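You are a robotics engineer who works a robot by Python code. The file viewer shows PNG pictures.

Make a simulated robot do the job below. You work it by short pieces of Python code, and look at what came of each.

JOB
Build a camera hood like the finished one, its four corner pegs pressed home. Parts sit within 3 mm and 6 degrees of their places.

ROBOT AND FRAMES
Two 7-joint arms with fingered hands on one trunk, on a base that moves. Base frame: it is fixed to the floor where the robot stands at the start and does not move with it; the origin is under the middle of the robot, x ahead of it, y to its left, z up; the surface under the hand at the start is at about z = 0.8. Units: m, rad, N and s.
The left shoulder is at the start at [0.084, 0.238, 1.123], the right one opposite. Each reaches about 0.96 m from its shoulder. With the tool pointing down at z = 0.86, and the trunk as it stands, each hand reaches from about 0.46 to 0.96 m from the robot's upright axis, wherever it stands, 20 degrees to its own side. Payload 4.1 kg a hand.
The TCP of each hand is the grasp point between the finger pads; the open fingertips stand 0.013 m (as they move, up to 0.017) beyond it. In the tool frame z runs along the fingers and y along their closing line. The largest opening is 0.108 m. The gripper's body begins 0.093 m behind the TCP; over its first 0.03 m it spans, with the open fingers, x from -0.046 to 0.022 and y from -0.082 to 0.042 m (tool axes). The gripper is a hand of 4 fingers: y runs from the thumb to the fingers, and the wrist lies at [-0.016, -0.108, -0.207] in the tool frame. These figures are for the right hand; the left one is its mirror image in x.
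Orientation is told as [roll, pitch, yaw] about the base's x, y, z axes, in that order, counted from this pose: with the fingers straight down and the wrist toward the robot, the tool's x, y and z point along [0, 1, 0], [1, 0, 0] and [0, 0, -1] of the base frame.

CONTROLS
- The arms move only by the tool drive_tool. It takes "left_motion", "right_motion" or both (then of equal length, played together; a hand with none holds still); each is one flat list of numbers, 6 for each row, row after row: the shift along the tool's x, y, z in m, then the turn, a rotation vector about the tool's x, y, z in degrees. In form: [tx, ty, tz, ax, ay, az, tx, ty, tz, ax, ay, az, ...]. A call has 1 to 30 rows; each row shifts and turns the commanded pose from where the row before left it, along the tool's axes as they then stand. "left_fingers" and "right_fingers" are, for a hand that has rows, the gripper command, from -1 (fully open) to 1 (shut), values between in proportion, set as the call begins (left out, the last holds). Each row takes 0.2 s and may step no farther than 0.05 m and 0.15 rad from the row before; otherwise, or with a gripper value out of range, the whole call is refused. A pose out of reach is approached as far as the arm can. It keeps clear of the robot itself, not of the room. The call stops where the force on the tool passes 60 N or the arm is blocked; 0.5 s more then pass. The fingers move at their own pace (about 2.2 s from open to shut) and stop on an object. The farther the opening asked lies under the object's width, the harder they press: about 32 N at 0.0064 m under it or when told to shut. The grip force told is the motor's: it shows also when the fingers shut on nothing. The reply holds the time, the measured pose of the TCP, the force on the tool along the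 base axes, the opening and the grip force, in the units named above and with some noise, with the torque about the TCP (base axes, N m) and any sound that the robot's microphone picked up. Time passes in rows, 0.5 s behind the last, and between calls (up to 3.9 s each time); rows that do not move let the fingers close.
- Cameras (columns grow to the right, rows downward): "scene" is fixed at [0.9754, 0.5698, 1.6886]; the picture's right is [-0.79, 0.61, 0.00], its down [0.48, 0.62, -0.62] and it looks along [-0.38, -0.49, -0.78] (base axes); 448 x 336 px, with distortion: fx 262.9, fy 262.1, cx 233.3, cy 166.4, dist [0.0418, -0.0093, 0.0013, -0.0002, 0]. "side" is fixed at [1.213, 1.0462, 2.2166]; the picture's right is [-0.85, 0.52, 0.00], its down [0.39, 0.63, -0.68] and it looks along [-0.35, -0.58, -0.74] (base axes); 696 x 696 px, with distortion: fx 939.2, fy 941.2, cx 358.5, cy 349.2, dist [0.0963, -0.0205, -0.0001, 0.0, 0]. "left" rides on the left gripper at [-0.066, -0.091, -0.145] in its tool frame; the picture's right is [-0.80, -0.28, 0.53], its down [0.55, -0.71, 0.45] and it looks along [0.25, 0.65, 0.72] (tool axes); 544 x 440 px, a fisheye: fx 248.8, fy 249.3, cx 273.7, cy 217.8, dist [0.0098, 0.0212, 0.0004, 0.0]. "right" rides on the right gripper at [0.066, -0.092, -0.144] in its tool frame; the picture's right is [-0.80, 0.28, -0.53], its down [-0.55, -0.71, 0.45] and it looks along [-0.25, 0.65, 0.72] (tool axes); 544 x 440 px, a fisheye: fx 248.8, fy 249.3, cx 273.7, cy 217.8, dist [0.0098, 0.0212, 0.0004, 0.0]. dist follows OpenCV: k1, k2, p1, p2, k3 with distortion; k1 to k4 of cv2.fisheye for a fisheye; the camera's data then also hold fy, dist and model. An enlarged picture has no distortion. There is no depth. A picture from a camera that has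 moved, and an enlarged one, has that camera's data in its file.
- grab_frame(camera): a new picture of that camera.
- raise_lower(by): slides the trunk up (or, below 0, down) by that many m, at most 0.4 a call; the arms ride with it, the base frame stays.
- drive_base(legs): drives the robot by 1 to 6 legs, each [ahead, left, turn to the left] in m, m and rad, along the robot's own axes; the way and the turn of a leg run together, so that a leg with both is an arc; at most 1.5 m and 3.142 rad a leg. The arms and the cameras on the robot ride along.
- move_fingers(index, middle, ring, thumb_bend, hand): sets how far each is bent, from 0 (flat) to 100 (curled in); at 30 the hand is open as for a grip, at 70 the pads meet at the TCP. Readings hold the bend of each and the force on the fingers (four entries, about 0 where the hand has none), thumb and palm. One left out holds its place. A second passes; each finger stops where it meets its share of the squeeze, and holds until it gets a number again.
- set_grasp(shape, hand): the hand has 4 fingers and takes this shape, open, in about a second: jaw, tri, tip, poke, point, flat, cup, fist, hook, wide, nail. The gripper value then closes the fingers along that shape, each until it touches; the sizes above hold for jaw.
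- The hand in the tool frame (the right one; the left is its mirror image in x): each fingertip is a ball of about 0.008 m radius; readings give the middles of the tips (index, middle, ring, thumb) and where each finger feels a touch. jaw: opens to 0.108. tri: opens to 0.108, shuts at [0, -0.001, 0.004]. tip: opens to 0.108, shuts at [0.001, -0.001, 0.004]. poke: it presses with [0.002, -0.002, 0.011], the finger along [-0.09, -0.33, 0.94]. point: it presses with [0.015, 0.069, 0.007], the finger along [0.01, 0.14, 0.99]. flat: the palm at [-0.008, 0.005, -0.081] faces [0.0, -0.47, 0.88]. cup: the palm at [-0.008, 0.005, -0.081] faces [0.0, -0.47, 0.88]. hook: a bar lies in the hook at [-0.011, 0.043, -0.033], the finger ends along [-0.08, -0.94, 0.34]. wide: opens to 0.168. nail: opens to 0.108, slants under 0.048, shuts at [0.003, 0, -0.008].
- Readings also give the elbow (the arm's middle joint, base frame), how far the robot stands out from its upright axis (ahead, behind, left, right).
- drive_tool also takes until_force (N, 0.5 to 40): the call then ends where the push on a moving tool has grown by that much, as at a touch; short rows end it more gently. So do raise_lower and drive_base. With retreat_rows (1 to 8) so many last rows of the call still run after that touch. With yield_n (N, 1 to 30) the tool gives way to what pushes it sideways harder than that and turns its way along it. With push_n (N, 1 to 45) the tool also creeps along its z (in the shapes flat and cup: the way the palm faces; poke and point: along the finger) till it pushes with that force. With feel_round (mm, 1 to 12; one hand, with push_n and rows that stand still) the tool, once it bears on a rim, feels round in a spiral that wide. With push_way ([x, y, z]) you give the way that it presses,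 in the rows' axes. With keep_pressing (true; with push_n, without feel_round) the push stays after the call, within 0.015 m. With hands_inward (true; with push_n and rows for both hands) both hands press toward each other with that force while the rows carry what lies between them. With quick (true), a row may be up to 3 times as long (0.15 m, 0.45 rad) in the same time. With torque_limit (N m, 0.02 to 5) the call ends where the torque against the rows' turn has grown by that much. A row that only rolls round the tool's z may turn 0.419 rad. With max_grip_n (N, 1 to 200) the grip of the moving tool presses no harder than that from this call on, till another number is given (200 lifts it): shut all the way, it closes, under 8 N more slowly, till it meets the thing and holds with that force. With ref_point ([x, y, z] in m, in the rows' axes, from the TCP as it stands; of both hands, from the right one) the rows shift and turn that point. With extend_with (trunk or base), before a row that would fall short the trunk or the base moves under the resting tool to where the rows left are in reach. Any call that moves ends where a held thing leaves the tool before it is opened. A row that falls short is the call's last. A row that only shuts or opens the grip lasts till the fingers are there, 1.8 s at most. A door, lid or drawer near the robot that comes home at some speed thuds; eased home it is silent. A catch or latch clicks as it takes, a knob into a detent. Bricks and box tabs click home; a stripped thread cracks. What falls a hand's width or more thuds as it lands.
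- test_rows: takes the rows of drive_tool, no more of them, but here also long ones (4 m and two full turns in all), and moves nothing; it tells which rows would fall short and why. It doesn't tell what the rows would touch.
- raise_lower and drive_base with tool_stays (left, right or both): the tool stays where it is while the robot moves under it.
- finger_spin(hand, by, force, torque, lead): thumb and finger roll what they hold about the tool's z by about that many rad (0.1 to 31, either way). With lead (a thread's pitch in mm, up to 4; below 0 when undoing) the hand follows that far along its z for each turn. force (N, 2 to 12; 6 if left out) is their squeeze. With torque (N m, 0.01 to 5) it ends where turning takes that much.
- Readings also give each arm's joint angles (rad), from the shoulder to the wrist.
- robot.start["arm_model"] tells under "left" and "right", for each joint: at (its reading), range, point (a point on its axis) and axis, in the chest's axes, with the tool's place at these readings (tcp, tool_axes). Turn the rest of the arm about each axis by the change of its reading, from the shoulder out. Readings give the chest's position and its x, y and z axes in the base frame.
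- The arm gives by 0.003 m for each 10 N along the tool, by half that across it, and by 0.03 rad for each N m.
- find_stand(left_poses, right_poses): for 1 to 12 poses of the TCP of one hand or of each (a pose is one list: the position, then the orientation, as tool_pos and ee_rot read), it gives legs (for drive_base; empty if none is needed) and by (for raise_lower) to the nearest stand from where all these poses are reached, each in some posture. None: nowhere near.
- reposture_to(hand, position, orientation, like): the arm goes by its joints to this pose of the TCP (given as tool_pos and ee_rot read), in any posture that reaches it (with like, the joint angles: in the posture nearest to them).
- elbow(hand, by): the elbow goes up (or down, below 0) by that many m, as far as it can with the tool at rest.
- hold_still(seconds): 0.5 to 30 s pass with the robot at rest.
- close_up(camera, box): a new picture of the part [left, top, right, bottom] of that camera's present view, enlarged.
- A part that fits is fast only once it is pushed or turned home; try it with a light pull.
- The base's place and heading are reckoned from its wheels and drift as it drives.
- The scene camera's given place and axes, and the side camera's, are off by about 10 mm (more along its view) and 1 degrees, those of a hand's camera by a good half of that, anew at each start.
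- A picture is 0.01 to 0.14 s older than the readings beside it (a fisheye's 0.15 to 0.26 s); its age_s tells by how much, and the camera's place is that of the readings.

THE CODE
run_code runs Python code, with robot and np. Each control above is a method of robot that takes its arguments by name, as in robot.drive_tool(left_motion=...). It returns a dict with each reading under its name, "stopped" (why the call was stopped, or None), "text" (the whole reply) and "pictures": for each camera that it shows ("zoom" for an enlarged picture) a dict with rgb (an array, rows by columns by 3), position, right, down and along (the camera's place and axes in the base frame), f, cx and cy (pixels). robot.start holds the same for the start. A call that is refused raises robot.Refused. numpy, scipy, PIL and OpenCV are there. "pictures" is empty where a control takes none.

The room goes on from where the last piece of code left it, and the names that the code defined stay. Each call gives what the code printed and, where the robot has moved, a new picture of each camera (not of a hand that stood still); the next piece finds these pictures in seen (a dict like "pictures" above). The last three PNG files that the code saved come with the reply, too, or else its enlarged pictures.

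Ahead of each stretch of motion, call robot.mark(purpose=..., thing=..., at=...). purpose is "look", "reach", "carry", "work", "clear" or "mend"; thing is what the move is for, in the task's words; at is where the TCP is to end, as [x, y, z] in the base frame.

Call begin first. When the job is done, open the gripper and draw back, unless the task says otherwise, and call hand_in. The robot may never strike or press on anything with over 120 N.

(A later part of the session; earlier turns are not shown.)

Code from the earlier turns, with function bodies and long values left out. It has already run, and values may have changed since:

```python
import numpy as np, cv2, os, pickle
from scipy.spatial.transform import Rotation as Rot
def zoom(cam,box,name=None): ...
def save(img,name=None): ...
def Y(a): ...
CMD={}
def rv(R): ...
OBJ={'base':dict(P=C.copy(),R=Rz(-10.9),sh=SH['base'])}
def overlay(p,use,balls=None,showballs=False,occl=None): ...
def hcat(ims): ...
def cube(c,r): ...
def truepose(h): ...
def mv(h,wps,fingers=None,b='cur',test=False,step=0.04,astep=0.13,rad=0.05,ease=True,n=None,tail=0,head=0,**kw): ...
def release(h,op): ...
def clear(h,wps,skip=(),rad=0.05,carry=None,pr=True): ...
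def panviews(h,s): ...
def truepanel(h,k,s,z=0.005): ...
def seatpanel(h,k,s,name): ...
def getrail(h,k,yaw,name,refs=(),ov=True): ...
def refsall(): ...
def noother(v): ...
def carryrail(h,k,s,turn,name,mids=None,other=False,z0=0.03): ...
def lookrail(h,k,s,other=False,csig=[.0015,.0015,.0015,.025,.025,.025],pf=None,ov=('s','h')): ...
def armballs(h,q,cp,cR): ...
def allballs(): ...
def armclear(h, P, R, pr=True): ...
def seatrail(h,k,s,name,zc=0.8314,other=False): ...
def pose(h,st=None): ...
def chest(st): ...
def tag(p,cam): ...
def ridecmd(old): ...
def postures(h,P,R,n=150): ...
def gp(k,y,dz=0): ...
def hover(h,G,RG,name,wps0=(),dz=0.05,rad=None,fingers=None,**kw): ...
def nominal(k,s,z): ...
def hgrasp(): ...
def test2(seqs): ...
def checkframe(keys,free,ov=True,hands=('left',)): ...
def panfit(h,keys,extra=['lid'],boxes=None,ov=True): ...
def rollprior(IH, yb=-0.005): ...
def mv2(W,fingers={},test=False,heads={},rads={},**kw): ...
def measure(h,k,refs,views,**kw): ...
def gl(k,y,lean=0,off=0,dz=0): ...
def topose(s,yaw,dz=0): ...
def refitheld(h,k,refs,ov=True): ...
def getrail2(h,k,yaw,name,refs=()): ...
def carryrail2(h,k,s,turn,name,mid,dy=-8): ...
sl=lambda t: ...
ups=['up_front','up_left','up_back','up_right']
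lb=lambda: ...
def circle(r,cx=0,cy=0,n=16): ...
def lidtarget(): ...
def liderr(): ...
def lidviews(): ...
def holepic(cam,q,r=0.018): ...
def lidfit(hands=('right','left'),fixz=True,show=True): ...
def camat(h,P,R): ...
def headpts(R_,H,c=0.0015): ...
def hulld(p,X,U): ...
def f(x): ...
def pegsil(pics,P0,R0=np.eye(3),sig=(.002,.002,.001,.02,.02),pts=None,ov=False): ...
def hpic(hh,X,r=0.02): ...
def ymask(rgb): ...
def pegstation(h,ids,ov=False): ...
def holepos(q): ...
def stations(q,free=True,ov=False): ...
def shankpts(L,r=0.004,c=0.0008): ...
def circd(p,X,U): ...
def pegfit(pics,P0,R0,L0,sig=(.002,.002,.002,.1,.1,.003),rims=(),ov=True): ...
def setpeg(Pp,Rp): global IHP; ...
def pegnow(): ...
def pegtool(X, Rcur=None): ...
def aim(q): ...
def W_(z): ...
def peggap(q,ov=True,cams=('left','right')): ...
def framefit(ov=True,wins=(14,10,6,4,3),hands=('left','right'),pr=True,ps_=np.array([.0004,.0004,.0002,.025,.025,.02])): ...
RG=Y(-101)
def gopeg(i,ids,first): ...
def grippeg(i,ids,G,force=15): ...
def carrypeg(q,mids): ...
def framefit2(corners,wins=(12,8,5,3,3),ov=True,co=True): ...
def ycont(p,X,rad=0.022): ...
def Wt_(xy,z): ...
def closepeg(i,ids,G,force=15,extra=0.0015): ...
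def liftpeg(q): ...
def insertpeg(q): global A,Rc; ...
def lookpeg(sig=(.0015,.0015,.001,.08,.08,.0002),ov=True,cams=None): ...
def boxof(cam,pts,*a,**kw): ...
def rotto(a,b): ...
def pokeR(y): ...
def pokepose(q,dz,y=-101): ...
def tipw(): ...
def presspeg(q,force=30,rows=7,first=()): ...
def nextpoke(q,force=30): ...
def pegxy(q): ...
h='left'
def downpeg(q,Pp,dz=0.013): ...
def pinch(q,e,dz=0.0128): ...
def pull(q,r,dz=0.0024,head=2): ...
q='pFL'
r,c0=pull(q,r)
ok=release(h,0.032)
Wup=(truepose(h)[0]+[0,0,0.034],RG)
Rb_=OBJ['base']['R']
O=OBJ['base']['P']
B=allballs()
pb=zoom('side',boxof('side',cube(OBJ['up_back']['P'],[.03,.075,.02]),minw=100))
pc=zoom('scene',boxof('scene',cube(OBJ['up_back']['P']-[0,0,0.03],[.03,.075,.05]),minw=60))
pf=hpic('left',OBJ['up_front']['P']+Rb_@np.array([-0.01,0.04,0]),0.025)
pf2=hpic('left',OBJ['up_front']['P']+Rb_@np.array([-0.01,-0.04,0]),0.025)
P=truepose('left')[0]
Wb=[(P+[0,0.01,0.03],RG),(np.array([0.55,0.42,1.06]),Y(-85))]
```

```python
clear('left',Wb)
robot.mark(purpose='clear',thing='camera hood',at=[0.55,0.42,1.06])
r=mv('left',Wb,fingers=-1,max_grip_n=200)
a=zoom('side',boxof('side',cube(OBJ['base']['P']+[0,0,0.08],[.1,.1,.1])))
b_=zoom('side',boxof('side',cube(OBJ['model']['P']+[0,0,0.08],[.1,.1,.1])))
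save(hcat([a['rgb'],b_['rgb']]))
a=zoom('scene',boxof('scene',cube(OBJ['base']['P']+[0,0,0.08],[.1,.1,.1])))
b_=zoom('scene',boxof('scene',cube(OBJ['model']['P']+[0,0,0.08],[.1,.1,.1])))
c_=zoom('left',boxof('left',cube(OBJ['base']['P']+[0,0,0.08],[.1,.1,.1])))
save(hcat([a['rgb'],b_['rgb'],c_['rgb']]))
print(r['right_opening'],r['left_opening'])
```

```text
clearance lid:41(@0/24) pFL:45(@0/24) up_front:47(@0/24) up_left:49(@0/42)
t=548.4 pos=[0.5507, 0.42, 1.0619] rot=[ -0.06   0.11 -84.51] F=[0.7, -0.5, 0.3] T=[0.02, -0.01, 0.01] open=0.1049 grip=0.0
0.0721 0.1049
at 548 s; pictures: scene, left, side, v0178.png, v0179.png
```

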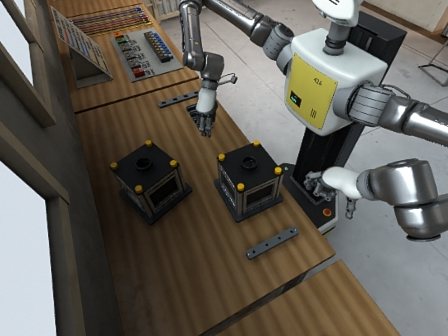

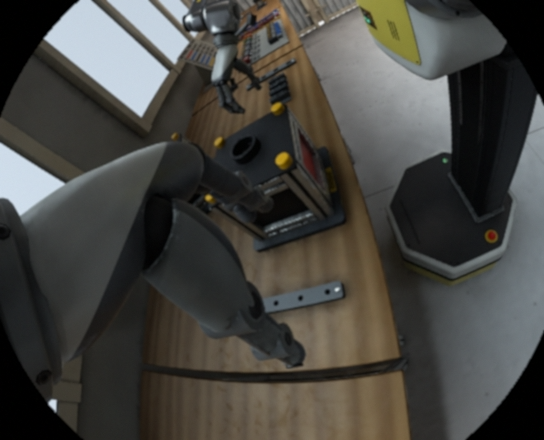

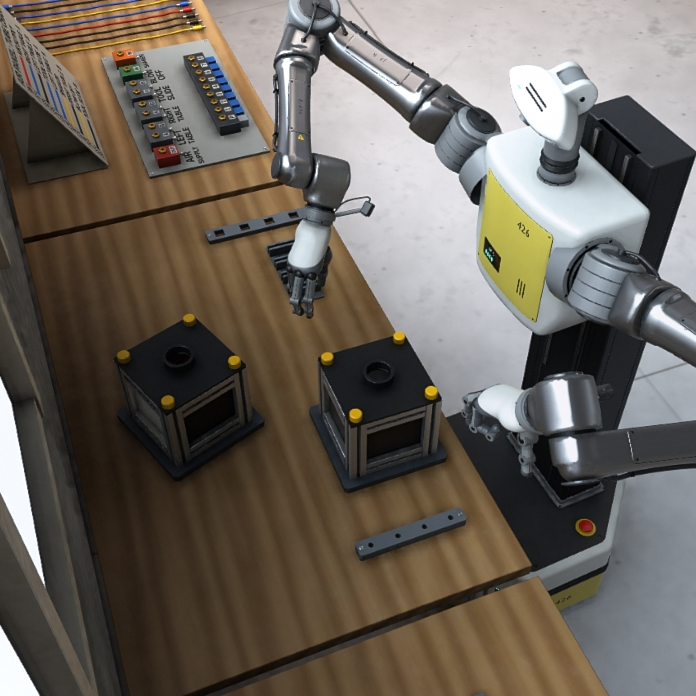

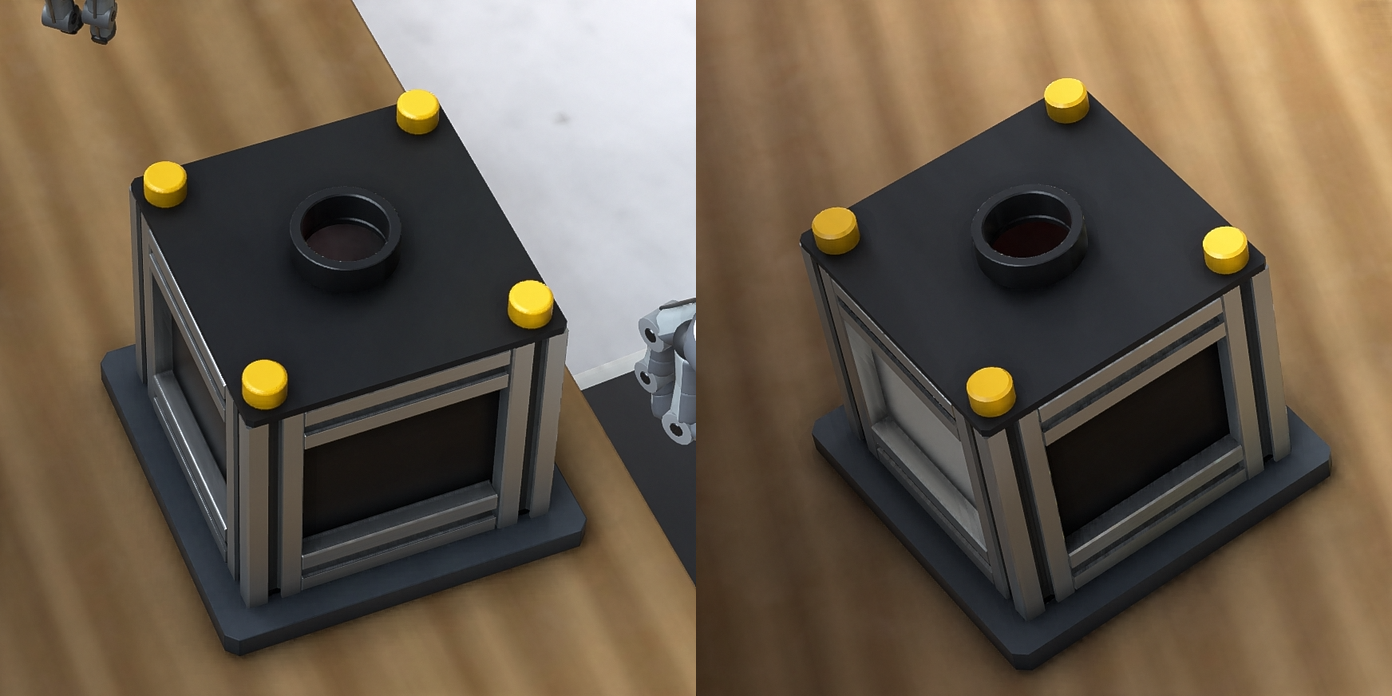

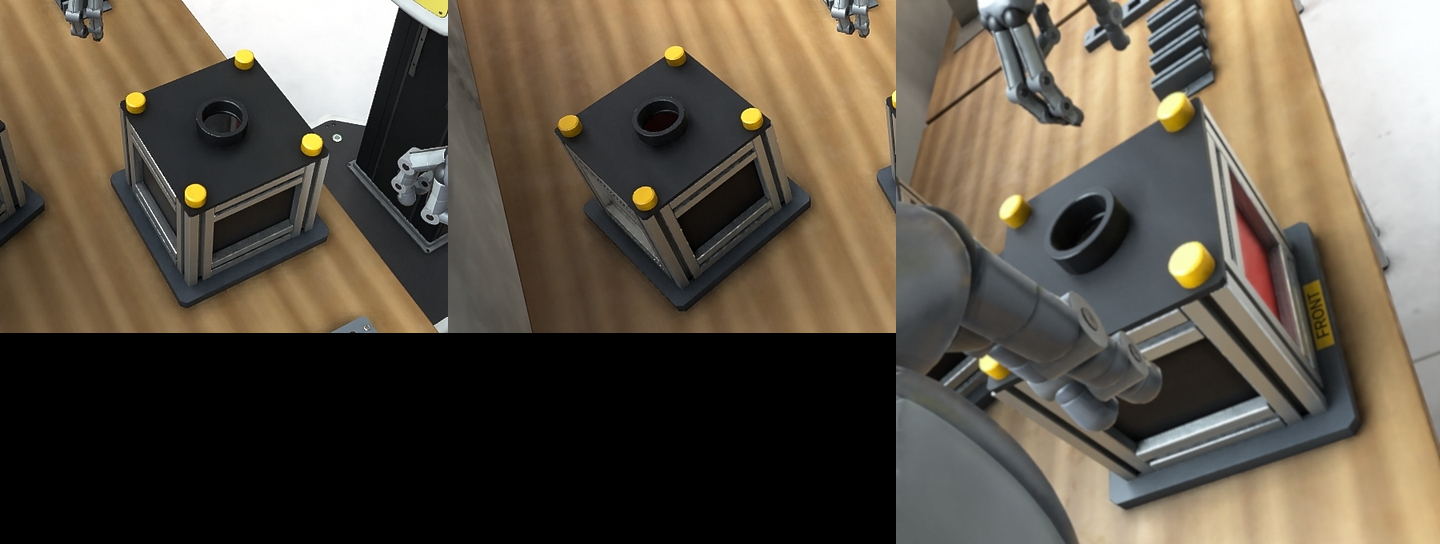

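```python
ps=framefit2({'left':['pFL'],'right':['pBR','pFR']},wins=(5,3,3,2),co=False,ov=False)
for q_,cams in (('pFL',('left','side')),('pBL',('side','right','scene')),('pBR',('side','right','left')),('pFR',('side','right','left'))):
    peggap(q_,ov=False,cams=cams)
m=zoom('right',boxof('right',cube(OBJ['model']['P']+[0,0,0.07],[.1,.1,.1])))
g=robot.grab_frame(camera='right')['pictures']['right']['rgb']
save(hcat([m['rgb'],g]))
print(np.round(rv(OBJ['model']['R']),1))
```

```text
left [-1.   1.4  1.9] [-0.02  0.12 -0.21]
   right [-1.4 -1.4  0.2] [-0.13 -0.07  0.07]
   pFL top [-71.1  70.6 149.6] hole [-70.7  70.3 154.1]
   pFR top [-69.7 -69.7 149.3] hole [-70.  -69.7 154.2]
   pBL top [ 70.   70.5 149.3] hole [ 69.3  71.  154.5]
   pBR top [ 70.7 -68.4 149.2] hole [ 70.  -69.  154.5]
   up_front [-70.2   1.1 132.9]   up_left [  0.3  70.4 133.3]   up_back [ 70.4   1.  133.5]   up_right [  0.3 -69.7 133.6]   lid [ -0.3   0.7 154.3][-0.03 -0.13  0.29]
   pFL head underside from lid top [-0.55 -0.44 -1.44] [-0.3  0.3  0. ]
   pBL head underside from lid top [0.74 0.46 0.31] [-0.3 -0.5  0. ]
   pBR head underside from lid top [-0.2  -0.56  0.33] [-0.6 -0.1  0. ]
   pFR head underside from lid top [-0.45 -0.69 -0.02] [-0.5  0.2  0. ]
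[0.  0.  9.1]
at 548 s; pictures: v0180.png
```

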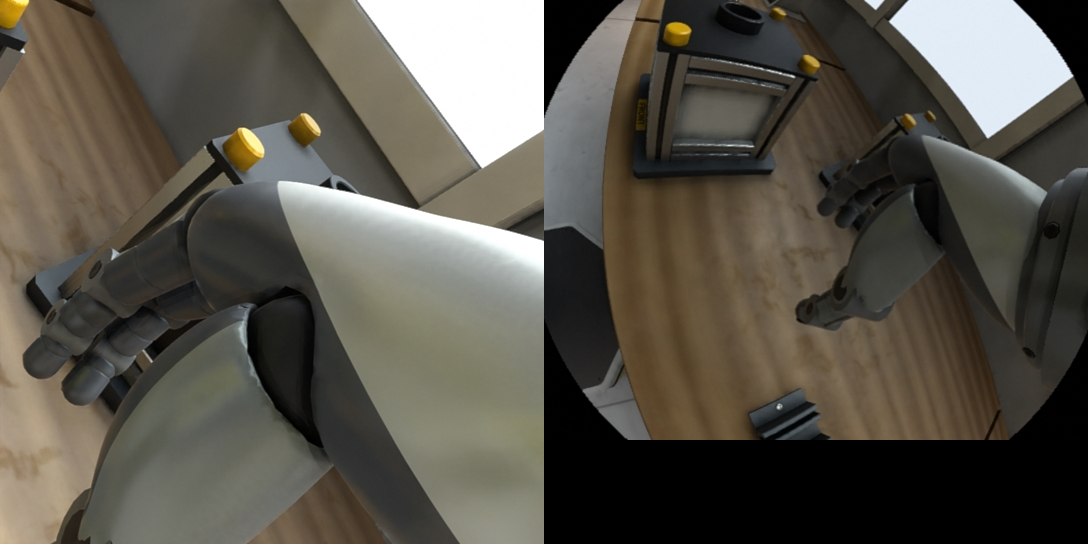

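Request:
hand_in()

```text
Handed in.
```

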